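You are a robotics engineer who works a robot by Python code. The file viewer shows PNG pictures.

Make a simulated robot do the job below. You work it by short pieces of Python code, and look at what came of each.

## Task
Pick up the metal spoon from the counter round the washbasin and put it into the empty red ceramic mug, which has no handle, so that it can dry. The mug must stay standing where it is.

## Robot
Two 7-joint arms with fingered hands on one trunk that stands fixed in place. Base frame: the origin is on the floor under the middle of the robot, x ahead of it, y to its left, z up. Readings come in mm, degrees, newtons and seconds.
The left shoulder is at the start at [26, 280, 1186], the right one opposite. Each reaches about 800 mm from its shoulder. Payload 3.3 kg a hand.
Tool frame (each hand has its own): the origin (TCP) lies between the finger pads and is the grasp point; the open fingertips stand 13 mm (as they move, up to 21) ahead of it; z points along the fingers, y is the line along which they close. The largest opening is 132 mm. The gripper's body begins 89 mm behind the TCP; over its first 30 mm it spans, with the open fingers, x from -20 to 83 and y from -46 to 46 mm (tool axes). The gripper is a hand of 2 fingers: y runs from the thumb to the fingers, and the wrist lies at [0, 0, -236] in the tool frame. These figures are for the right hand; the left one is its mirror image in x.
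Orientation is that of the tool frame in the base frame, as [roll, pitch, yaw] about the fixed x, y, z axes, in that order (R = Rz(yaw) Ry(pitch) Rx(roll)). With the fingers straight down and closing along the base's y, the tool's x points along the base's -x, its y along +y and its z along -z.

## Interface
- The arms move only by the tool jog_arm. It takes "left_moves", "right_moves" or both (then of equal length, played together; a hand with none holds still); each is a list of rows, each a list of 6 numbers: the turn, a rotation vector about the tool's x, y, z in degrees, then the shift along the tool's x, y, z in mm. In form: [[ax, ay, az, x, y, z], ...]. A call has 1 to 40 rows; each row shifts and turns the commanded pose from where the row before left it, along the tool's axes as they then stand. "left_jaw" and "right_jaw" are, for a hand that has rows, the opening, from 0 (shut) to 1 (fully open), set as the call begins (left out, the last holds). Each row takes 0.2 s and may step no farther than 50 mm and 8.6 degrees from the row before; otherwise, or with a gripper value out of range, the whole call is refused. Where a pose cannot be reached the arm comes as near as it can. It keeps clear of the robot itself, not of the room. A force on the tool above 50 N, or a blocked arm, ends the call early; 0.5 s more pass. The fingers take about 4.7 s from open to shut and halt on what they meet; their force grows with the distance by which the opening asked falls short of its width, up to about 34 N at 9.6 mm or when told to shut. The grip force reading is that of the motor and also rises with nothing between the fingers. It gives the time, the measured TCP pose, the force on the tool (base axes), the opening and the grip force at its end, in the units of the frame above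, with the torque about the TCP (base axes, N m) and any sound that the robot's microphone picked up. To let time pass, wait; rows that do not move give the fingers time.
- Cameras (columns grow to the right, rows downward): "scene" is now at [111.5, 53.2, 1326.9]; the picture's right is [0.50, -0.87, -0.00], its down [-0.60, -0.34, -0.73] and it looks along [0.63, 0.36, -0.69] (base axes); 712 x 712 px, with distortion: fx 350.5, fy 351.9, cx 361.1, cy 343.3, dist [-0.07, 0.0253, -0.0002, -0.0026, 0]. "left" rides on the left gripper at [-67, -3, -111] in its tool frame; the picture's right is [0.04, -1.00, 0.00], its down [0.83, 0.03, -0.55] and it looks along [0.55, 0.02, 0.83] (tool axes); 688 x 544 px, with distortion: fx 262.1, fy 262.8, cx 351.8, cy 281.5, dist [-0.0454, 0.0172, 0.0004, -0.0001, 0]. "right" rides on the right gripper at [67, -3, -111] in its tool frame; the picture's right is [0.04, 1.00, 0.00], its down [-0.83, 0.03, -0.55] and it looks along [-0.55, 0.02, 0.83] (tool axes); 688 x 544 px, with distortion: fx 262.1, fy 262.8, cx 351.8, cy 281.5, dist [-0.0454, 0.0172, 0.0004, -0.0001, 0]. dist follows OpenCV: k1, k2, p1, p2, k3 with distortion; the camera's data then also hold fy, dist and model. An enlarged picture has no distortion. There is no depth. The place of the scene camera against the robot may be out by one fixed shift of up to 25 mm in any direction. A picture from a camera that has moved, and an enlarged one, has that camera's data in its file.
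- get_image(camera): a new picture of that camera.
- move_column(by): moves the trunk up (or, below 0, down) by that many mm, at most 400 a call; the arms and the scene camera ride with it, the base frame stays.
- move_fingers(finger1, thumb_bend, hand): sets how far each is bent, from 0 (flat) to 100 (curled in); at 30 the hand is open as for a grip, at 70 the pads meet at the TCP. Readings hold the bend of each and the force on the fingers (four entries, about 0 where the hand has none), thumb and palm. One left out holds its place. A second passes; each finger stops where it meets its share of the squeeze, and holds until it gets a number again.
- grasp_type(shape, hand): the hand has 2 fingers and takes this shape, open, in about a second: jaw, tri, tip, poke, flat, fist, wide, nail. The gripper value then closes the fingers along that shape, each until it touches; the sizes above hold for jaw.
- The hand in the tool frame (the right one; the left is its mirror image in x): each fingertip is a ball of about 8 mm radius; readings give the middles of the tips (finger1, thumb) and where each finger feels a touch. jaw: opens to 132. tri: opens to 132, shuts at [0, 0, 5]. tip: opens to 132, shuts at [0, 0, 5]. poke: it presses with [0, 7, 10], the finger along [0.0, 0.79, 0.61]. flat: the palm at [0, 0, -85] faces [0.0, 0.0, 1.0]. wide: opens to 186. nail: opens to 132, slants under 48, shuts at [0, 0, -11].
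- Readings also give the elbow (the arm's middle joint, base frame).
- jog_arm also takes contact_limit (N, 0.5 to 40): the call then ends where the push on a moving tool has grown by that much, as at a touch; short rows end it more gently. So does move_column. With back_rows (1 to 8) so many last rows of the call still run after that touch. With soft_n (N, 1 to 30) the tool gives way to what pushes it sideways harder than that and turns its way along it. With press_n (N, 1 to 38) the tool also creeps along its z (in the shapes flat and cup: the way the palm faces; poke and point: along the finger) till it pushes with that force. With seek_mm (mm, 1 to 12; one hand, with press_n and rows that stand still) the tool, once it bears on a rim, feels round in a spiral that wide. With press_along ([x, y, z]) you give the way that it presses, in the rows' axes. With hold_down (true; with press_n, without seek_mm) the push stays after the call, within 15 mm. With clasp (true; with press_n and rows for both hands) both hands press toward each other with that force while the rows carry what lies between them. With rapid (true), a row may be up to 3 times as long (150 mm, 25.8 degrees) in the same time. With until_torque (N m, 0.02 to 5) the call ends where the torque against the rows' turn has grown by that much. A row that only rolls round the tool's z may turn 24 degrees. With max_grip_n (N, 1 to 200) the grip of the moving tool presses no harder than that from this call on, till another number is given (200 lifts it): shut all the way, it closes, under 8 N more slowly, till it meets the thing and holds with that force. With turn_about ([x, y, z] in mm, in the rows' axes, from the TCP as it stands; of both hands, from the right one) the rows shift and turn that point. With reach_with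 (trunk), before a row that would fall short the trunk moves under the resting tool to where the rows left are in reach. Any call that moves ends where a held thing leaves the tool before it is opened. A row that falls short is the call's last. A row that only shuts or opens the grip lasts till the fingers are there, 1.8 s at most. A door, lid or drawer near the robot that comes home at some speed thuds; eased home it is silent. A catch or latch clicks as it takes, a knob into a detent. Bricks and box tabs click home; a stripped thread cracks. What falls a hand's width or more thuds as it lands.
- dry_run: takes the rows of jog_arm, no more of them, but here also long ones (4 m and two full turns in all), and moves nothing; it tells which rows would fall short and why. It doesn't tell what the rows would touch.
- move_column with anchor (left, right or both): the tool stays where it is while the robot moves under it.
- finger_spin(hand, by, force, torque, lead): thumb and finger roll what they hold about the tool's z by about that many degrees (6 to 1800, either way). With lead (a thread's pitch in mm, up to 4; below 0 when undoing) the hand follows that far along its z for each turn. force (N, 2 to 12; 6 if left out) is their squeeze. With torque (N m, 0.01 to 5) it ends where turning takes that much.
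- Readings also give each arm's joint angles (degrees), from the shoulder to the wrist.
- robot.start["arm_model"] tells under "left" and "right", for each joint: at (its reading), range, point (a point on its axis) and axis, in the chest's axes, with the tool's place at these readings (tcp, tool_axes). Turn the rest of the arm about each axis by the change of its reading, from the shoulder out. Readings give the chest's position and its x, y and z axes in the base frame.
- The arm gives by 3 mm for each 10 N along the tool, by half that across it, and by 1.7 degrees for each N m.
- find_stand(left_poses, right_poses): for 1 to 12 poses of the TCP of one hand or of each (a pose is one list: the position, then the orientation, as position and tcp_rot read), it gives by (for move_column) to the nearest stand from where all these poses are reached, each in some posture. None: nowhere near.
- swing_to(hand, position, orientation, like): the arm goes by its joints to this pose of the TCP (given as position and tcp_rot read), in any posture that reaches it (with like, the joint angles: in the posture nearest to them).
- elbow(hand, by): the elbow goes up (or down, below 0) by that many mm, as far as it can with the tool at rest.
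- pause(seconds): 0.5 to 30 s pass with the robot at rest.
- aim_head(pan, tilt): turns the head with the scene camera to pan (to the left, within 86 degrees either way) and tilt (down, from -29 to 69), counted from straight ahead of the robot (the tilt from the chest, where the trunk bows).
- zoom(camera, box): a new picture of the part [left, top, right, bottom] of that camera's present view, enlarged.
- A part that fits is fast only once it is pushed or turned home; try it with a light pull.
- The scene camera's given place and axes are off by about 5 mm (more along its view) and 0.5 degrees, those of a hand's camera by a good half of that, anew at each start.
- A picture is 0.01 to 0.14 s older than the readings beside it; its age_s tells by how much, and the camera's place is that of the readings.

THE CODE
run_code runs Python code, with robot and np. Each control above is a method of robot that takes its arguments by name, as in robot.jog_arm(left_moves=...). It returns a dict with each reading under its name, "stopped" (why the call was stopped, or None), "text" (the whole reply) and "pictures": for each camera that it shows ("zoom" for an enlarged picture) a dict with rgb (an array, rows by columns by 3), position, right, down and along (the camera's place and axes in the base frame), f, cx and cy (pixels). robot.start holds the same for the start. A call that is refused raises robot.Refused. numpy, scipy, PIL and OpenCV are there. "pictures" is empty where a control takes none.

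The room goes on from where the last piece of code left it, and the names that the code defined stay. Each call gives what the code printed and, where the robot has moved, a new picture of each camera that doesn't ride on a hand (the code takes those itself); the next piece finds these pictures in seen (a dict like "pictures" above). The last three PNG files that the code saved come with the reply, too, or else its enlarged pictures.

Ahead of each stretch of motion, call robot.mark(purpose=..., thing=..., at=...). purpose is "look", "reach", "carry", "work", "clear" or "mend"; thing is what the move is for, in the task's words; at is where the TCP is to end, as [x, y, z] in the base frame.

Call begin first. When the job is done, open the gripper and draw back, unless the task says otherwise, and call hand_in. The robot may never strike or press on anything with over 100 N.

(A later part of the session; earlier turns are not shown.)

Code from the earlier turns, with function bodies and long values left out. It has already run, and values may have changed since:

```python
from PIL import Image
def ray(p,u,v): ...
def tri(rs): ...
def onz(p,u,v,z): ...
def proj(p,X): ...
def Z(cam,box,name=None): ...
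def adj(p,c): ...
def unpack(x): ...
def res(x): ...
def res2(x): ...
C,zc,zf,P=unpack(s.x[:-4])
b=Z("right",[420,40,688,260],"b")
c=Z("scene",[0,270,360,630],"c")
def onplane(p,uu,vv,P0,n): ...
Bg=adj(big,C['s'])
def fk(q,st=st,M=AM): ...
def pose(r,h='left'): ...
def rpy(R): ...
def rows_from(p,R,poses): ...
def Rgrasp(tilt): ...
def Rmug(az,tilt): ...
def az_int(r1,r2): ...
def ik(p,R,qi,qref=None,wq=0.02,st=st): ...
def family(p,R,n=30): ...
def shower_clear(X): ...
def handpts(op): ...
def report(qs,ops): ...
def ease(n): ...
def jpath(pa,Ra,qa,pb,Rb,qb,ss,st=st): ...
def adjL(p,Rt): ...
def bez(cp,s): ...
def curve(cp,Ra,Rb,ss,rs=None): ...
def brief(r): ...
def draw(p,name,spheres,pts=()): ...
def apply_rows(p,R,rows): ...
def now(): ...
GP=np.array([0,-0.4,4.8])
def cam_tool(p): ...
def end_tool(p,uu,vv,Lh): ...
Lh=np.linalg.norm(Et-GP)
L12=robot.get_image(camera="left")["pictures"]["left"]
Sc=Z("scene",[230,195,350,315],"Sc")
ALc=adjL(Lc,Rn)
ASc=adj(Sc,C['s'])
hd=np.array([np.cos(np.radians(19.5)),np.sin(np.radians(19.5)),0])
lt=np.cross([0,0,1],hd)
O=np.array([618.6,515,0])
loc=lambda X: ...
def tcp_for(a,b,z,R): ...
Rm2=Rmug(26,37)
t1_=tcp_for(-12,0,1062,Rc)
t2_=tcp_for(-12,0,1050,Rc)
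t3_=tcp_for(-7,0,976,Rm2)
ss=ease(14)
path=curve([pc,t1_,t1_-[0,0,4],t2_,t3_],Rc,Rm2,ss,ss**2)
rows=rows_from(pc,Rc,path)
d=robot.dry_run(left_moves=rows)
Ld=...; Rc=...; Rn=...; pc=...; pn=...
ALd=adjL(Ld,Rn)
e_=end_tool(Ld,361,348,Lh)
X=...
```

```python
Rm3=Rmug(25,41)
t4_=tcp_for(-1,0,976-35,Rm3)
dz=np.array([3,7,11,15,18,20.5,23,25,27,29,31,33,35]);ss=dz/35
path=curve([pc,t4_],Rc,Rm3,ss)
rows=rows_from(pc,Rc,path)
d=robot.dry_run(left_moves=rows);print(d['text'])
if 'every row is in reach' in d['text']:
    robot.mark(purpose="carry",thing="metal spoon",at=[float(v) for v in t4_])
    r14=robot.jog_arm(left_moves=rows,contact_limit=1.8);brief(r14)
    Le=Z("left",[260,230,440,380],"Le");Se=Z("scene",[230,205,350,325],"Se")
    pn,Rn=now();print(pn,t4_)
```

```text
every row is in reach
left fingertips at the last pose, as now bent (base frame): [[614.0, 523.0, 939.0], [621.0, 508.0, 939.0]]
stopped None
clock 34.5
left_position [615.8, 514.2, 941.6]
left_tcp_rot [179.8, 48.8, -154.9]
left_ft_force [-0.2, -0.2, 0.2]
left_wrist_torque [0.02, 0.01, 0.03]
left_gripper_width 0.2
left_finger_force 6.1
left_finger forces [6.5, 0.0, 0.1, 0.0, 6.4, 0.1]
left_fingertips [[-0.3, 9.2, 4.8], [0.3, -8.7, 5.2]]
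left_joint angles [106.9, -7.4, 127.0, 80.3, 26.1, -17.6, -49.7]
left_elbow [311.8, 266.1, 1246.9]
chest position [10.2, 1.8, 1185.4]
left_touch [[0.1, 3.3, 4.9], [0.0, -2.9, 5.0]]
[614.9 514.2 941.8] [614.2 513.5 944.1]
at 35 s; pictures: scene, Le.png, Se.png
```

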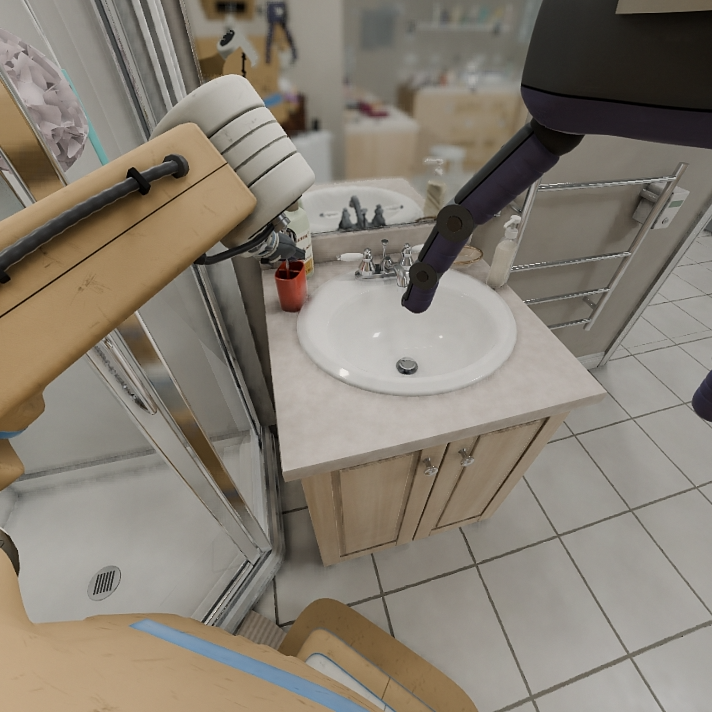

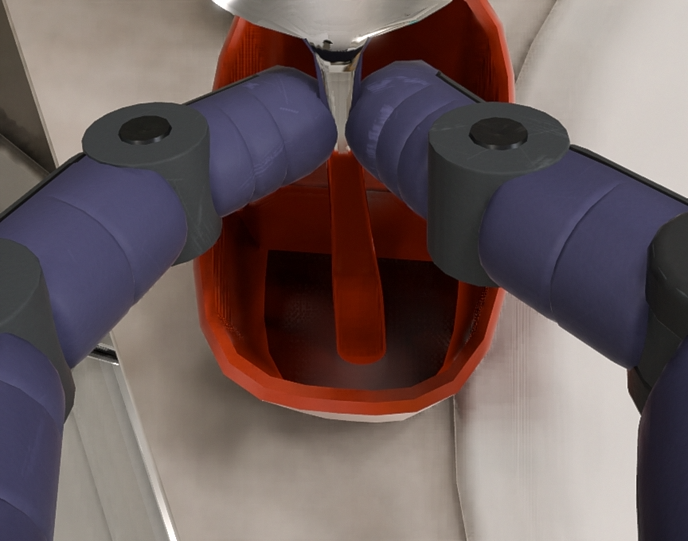

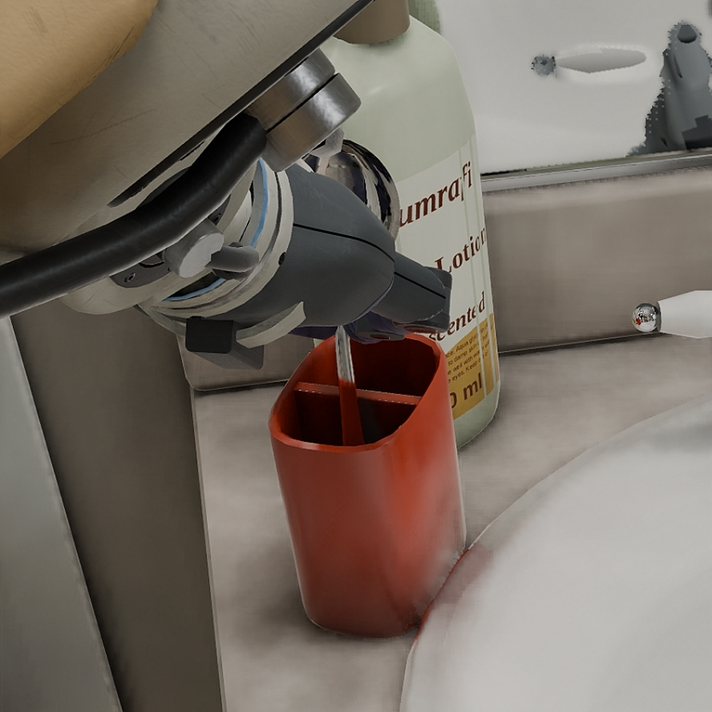

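```python
pc,Rc=apply_rows(pc,Rc,rows)
h25=np.array([np.cos(np.radians(25)),np.sin(np.radians(25)),0])
fin=np.array([525,415,1040.])
path=curve([pc,pc-h25*60+[0,0,18],fin],Rc,Rc,ease(13))
q=np.array(r14['left_joint angles']);qs=[]
for p_,R_ in path: q,e=ik(p_,R_,q);qs.append(q)
report(qs[::3],[132]*9)
rows=[[0,0,0,0,0,0]]*5+rows_from(pc,Rc,path)
d=robot.dry_run(left_moves=rows);print(d['text'])
if 'every row is in reach' in d['text'] and min(shower_clear(fk(q_)[0][4:7]).min() for q_ in qs)>95:
    robot.mark(purpose="clear",thing="metal spoon",at=[float(v) for v in fin])
    r15=robot.jog_arm(left_moves=rows,left_jaw=0.7);brief(r15)
    pc,Rc=apply_rows(pc,Rc,rows)
    Lf=robot.get_image(camera="left")["pictures"]["left"];Image.fromarray(Lf['rgb']).save("Lf.png");Sf=Z("scene",[230,205,350,325],"Sf")
```

```text
[107.  -7. 127.  80.  26. -17. -50.] tcp [612. 513. 945.] el [ 312.  265. 1246.] hand 94 wrist [126. 127. 141.]
[110. -11. 127.  89.  28. -21. -52.] tcp [591. 500. 955.] el [ 306.  245. 1261.] hand 88 wrist [123. 121. 135.]
[116. -18. 126. 102.  30. -24. -54.] tcp [560. 470. 983.] el [ 290.  209. 1289.] hand 87 wrist [123. 119. 134.]
[129. -23. 134. 112.  27. -21. -58.] tcp [ 535.  434. 1020.] el [ 257.  185. 1337.] hand 95 wrist [130. 128. 142.]
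[137. -23. 142. 116.  21. -18. -60.] tcp [ 525.  415. 1040.] el [ 234.  182. 1367.] hand 102 wrist [138. 134. 148.]
every row is in reach
left fingertips at the last pose, as now bent (base frame): [[525.0, 425.0, 1036.0], [532.0, 410.0, 1035.0]]
stopped stopped in row 14 (left hand): the arm was blocked (forearm on something outside); the commanded pose is now the measured one
clock 40.8
left_position [564.0, 464.0, 976.5]
left_tcp_rot [179.7, 48.7, -155.1]
left_ft_force [0.3, -0.5, 0.0]
left_wrist_torque [-0.02, 0.02, -0.03]
left_gripper_width 91.2
left_finger_force 0.1
left_finger forces [0.0, 0.0, 0.1, 0.1, 0.0, 0.2]
left_fingertips [[-0.3, 54.1, 5.5], [0.8, -55.3, 5.6]]
left_joint angles [40.8, 18.4, -11.3, 95.9, 73.5, -88.5, 47.0]
left_elbow [222.5, 364.5, 988.7]
chest position [10.4, -2.7, 1186.7]
the left forearm leant on something, up to 67 N 
stops so far 1
stopped in row 14 (left hand) the arm was blocked (forearm on something outside); the commanded pose is now the measured one
at 41 s; pictures: scene, Lf.png, Sf.png
```

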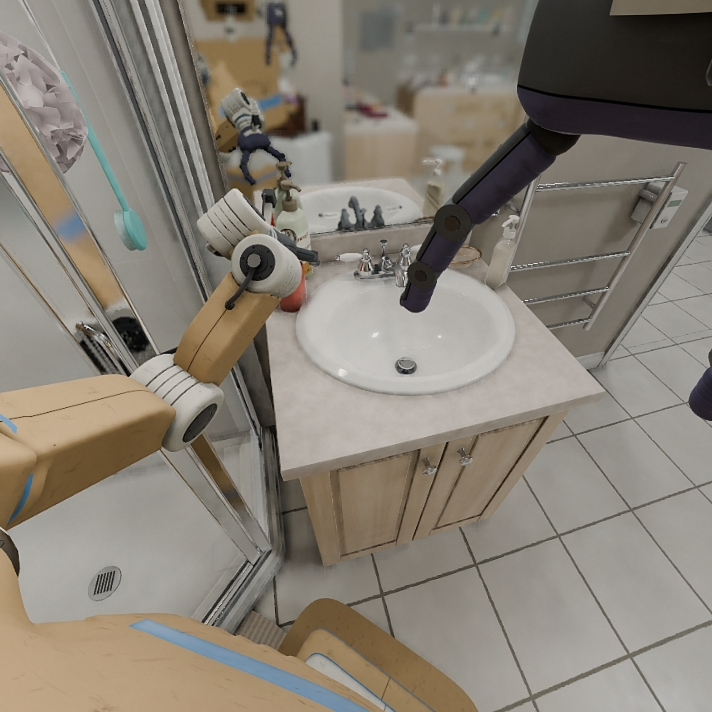

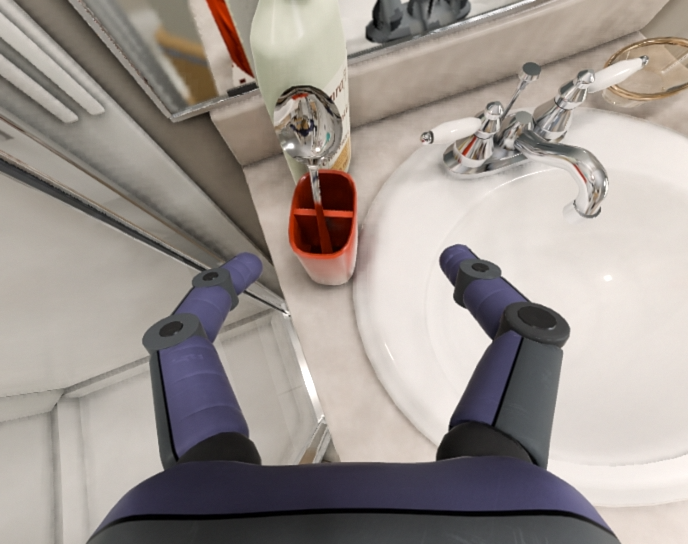

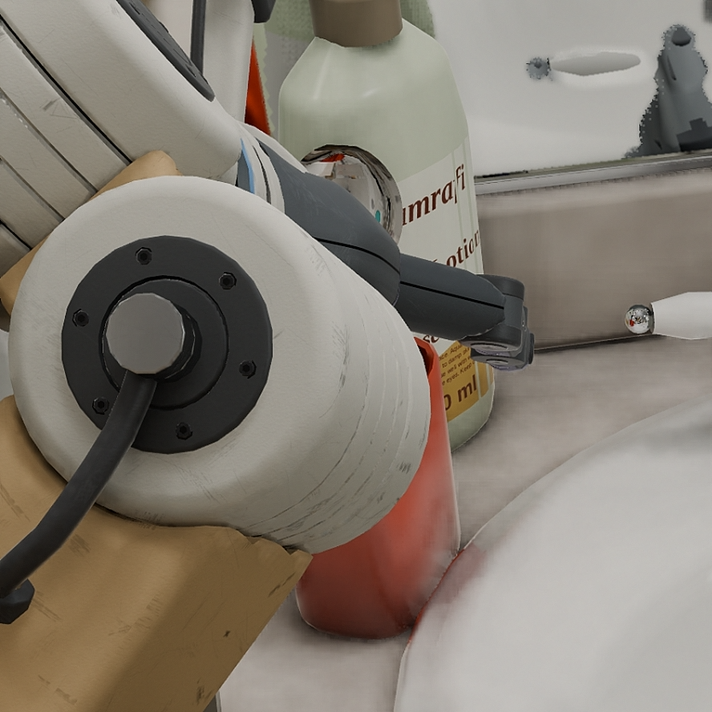

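```python
print(r15['text'])
qn=np.array(r15['left_joint angles'])
qt=np.array([41,3,-11.3,98,68,-80,47.])
for s_ in np.linspace(0,1,6):
    Ps,F=fk(qn+(qt-qn)*s_,r15);H=handpts(92)@F.T+Ps[-1]
    print('el',np.round(Ps[3]),'w',np.round(Ps[4]),np.round(Ps[5]),'tcp',np.round(Ps[-1]),rpy(F),round(shower_clear(H).min()),np.round(shower_clear(Ps[3:7])))
```

```text
clock: 40.8
left_position: [564.0, 464.0, 976.5]
left_tcp_rot: [179.7, 48.7, -155.1]
left_ft_force: [0.3, -0.5, 0.0]
left_wrist_torque: [-0.02, 0.02, -0.03]
left_gripper_width: 91.2
left_finger_force: 0.1
left_shape: jaw
left_bend: [42.0, 43.0]
left_finger forces: [0.0, 0.0, 0.1, 0.1, 0.0, 0.2]
left_fingertips: [[-0.3, 54.1, 5.5], [0.8, -55.3, 5.6]]
left_joint angles: [40.8, 18.4, -11.3, 95.9, 73.5, -88.5, 47.0]
left_elbow: [222.5, 364.5, 988.7]
right_position: [282.3, 23.3, 1215.8]
right_tcp_rot: [180.0, -0.2, -179.9]
right_ft_force: [-0.1, -0.3, -0.2]
right_wrist_torque: [0.01, 0.03, 0.0]
right_gripper_width: 132.1
right_finger_force: 0.1
right_shape: jaw
right_bend: [30.0, 30.0]
right_finger forces: [0.1, 0.0, 0.1, 0.0, 0.1, 0.1]
right_fingertips: [[0.3, 73.7, 6.0], [0.4, -73.5, 5.0]]
right_joint angles: [168.5, -15.5, -132.8, 75.4, 5.5, 84.5, 144.6]
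right_elbow: [108.1, -181.1, 1450.0]
left joints allow a turn about the tool's z of: [350.0, -140.0]
the left forearm leant on something, up to 67 N
trunk travel left (down, up): [-468.0, 293.0]
chest position: [10.4, -2.7, 1186.7]
chest axes: [[0.9995, -0.0001, -0.0314], [0.0002, 1.0, 0.002], [0.0314, -0.002, 0.9995]]
head pan, tilt: [30.0, 43.3]
stops so far: 1
stopped in row 14 (left hand): the arm was blocked (forearm on something outside); the commanded pose is now the measured one
el [225. 363. 990.] w [ 389.  328. 1098.] [ 401.  387. 1136.] tcp [562. 462. 980.] [ 179.9   48.8 -155.2] 104 [ 74. 161. 127. 142.]
el [228. 348. 987.] w [ 390.  312. 1098.] [ 405.  371. 1134.] tcp [571. 439. 981.] [-178.9   49.5 -156.2] 122 [ 89. 173. 141. 157.]
el [230. 333. 984.] w [ 390.  295. 1098.] [ 407.  355. 1132.] tcp [579. 416. 982.] [-177.6   50.3 -157.1] 139 [105. 185. 155. 173.]
el [232. 318. 982.] w [ 390.  279. 1099.] [ 410.  338. 1132.] tcp [586. 393. 984.] [-176.2   51.2 -157.9] 156 [120. 198. 168. 188.]
el [233. 302. 981.] w [ 389.  263. 1100.] [ 411.  322. 1132.] tcp [592. 369. 987.] [-174.6   52.1 -158.5] 173 [136. 210. 181. 203.]
el [234. 286. 980.] w [ 387.  247. 1103.] [ 412.  306. 1133.] tcp [598. 346. 992.] [-172.9   53.1 -158.8] 190 [151. 223. 193. 217.]
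at 41 s; pictures: none, as the robot has not moved
```

```python
qt=np.array([42,4,-11.3,104,72,-80,47.])
ok=True;last=0
for s_ in np.linspace(0,1,6):
    Ps,F=fk(qn+(qt-qn)*s_,r15);c_=shower_clear(Ps[3:7]).min();ok&=c_>last;last=c_
    print('el',np.round(Ps[3]),'tcp',np.round(Ps[-1]),rpy(F),round(c_))
if ok and Ps[-1][2]>975 and Ps[-1][0]<600:
    robot.mark(purpose="mend",thing="metal spoon",at=[float(v) for v in Ps[-1]])
    try:
        r16=robot.swing_to(hand="left",position=[float(v) for v in Ps[-1]],orientation=[float(v) for v in rpy(F)],like=[float(v) for v in qt]);print(r16['text'])
    except robot.Refused as ex: print('refused',ex)
    Lg=robot.get_image(camera="left")["pictures"]["left"];Image.fromarray(Lg['rgb']).save("Lg.png");Sg=Z("scene",[230,205,350,325],"Sg")
```

```text
el [225. 363. 990.] tcp [562. 462. 980.] [ 179.9   48.8 -155.2] 74
el [228. 349. 988.] tcp [571. 439. 989.] [-177.4   50.8 -154.7] 88
el [231. 335. 986.] tcp [579. 417. 999.] [-174.3   52.7 -153.9] 103
el [234. 321. 985.] tcp [ 585.  395. 1010.] [-170.9   54.5 -152.6] 117
el [236. 306. 984.] tcp [ 590.  373. 1021.] [-167.    56.3 -150.7] 132
el [237. 291. 984.] tcp [ 594.  353. 1034.] [-162.6   58.  -148.3] 146
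clock: 41.7
left_position: [594.3, 354.1, 1033.6]
left_tcp_rot: [-162.6, 58.1, -147.9]
left_ft_force: [-0.4, 0.3, -0.2]
left_wrist_torque: [-0.03, 0.06, -0.04]
left_gripper_width: 91.2
left_finger_force: 0.1
left_shape: jaw
left_bend: [42.0, 43.0]
left_finger forces: [0.0, 0.1, 0.0, 0.1, 0.0, 0.1]
left_fingertips: [[-0.3, 54.1, 5.5], [0.8, -55.3, 5.6]]
left_joint angles: [42.2, 7.4, -16.0, 104.4, 72.3, -81.5, 52.0]
left_elbow: [235.4, 310.3, 985.4]
right_position: [282.5, 27.8, 1214.2]
right_tcp_rot: [-179.9, -0.1, -179.9]
right_ft_force: [-0.5, 0.3, -0.2]
right_wrist_torque: [-0.01, -0.03, 0.01]
right_gripper_width: 132.1
right_finger_force: 0.2
right_shape: jaw
right_bend: [30.0, 30.0]
right_finger forces: [0.1, 0.0, 0.0, 0.1, 0.0, 0.1]
right_fingertips: [[0.3, 73.7, 6.0], [0.4, -73.5, 5.0]]
right_joint angles: [168.5, -15.5, -132.8, 75.5, 5.5, 84.4, 144.6]
right_elbow: [104.8, -179.7, 1449.7]
the left forearm leant on something, up to 36 N
trunk travel left (down, up): [-468.0, 293.0]
chest position: [9.5, 1.0, 1186.5]
chest axes: [[0.9995, 0.0002, -0.031], [-0.0002, 1.0, -0.0013], [0.031, 0.0013, 0.9995]]
head pan, tilt: [30.0, 43.3]
hardest press of base, trunk or arm so far: 35 N
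stops so far: 1
at 42 s; hardest press of base, trunk or arm so far: 35 N; pictures: scene, Lg.png, Sg.png
```

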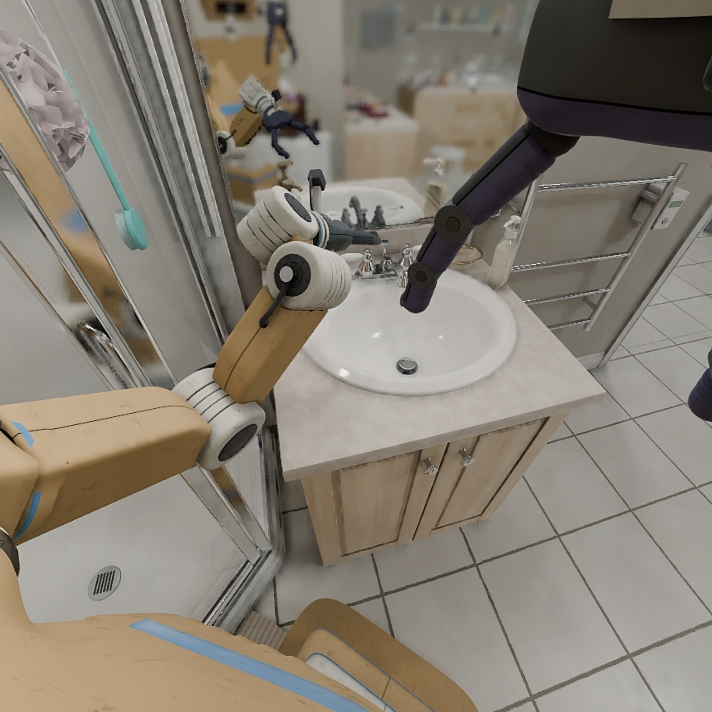

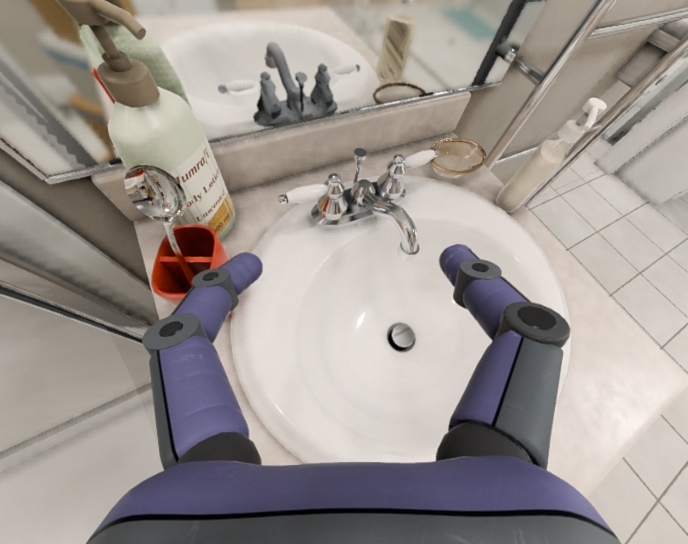

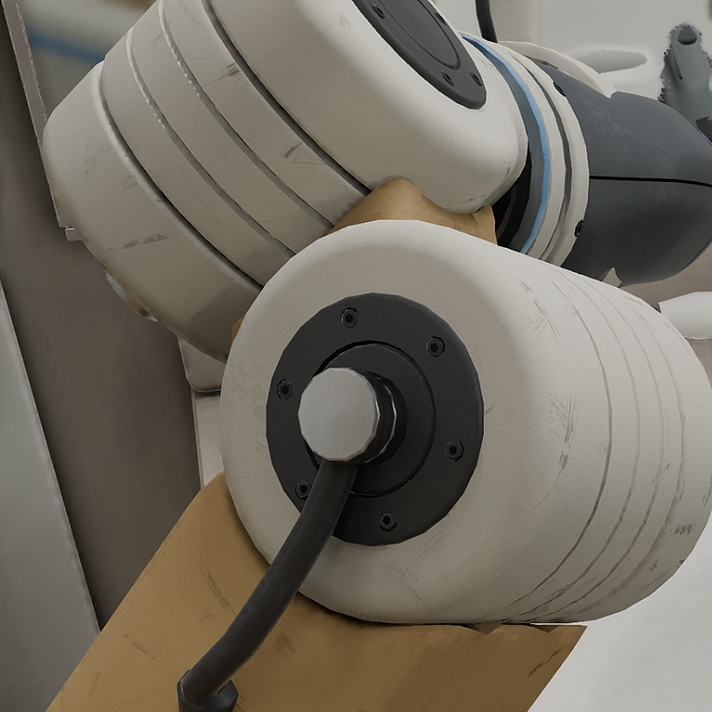

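```python
c_n=Z("scene",[0,270,360,630]);b_n=Z("right",[420,40,688,260])
Image.fromarray(np.hstack([c['rgb'],c_n['rgb']])).save('cmp1.png')
Image.fromarray(np.hstack([b['rgb'],b_n['rgb']])).save('cmp2.png')
Lh_=Z("left",[80,150,290,320],"Lh")
```

```text
at 42 s; hardest press of base, trunk or arm so far: 35 N; pictures: cmp1.png, cmp2.png, Lh.png
```

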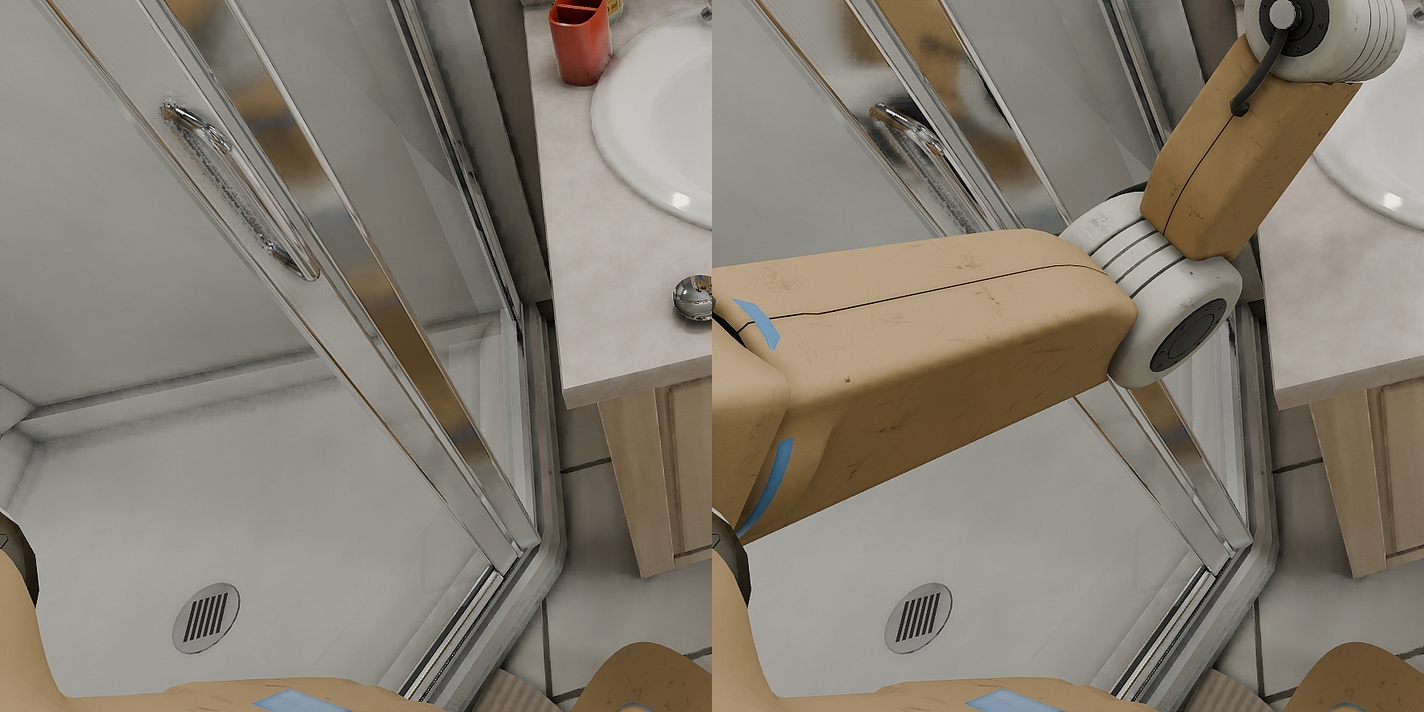

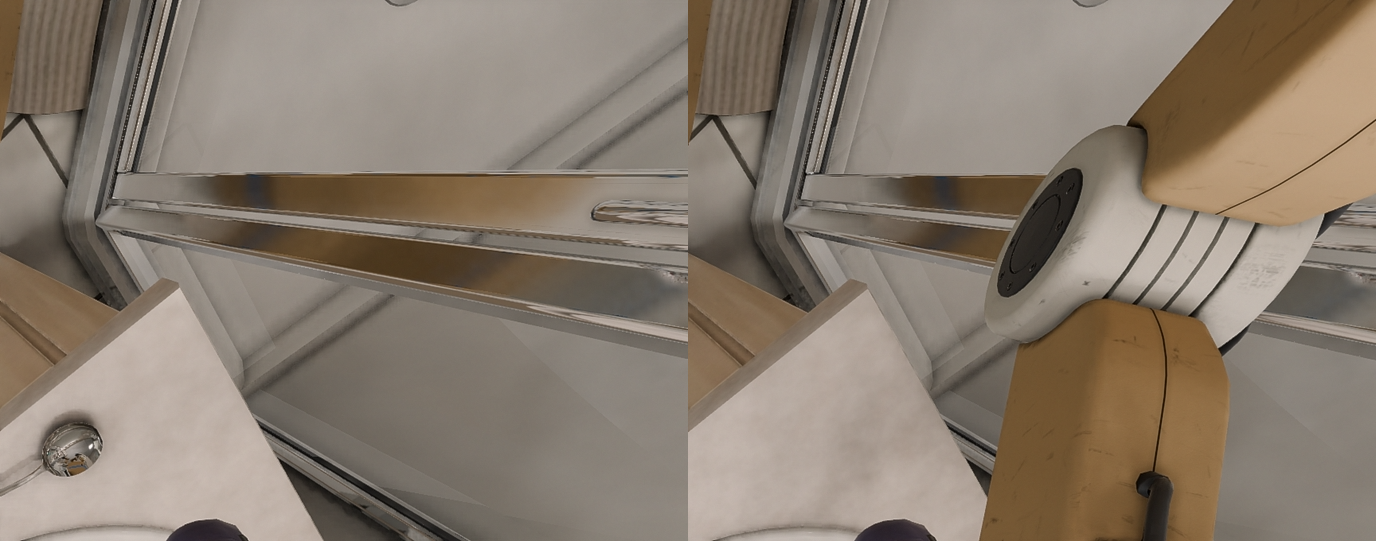

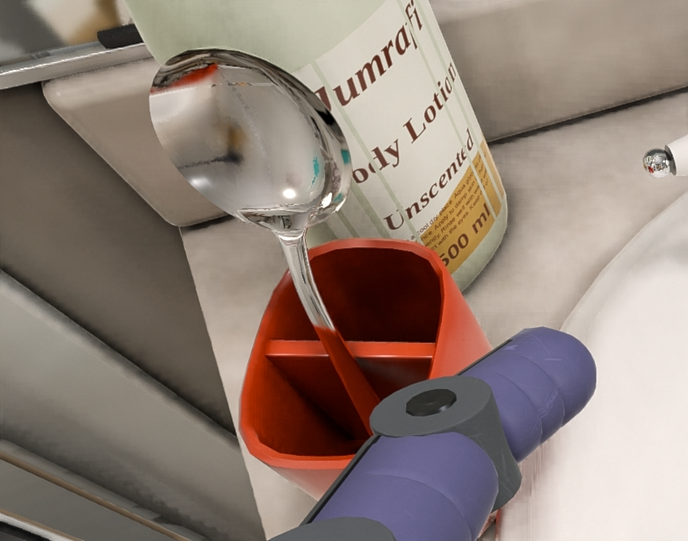

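```python
r17=robot.pause(seconds=1.5);brief(r17)
Li=Z("left",[80,150,290,320],"Li");pn,Rn=now();A_=adjL(Li,Rn)
print('divider ends now',onz(A_,266,354,909),onz(A_,433,357,909),'before (610.5,538) (626.6,492)')
```

```text
stopped None
clock 43.2
left_position [594.2, 353.6, 1033.8]
left_tcp_rot [-162.5, 58.1, -147.9]
left_ft_force [0.0, -0.8, -0.3]
left_wrist_torque [-0.01, 0.01, 0.03]
left_gripper_width 91.2
left_finger_force 0.1
left_finger forces [0.1, 0.1, 0.0, 0.0, 0.0, 0.1]
left_fingertips [[-0.3, 54.1, 5.5], [0.8, -55.3, 5.6]]
left_joint angles [42.2, 7.5, -16.2, 104.5, 72.5, -81.7, 52.0]
left_elbow [235.4, 310.3, 985.4]
chest position [9.6, 0.9, 1186.5]
left_mean force [-0.16, -0.18, 0.03]
right_mean force [0.04, 0.21, 0.13]
hardest press of base, trunk or arm so far 35 N
stops so far 1
divider ends now [610.3 536.  909. ] [625.6 490.3 909. ] before (610.5,538) (626.6,492)
at 43 s; hardest press of base, trunk or arm so far: 35 N; pictures: scene, Li.png
```

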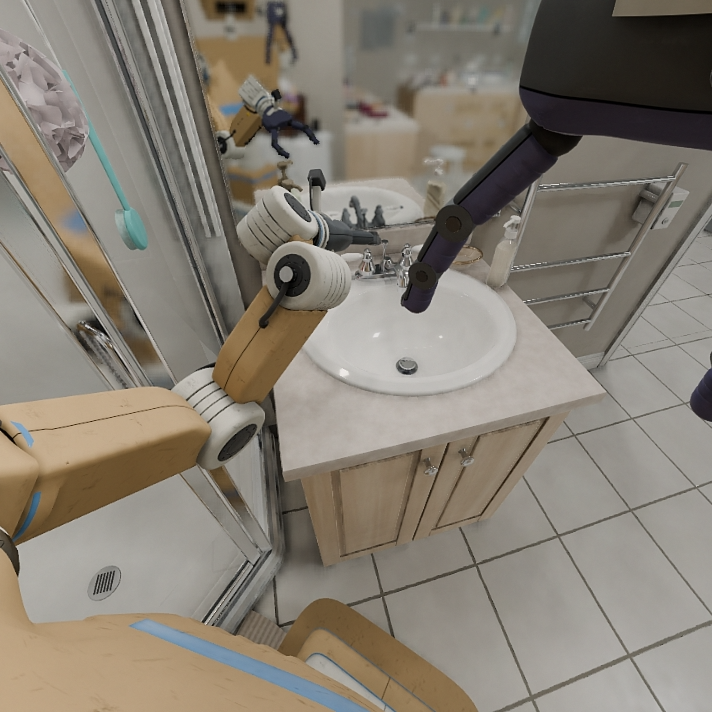

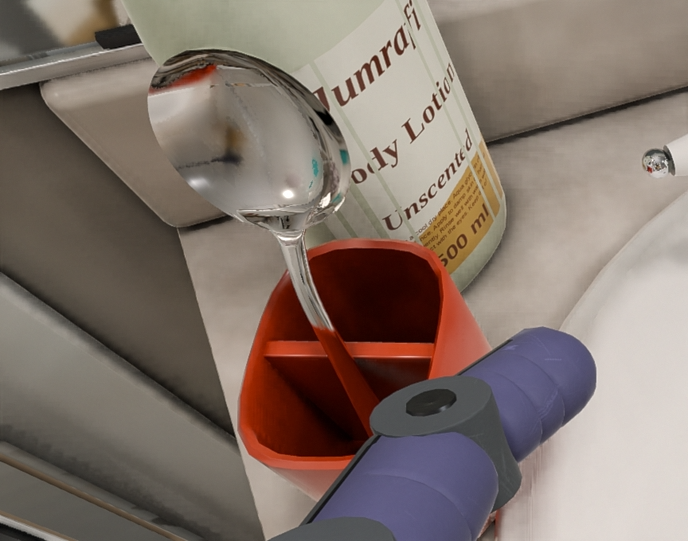

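Request:
hand_in()

```text
Handed in.
```

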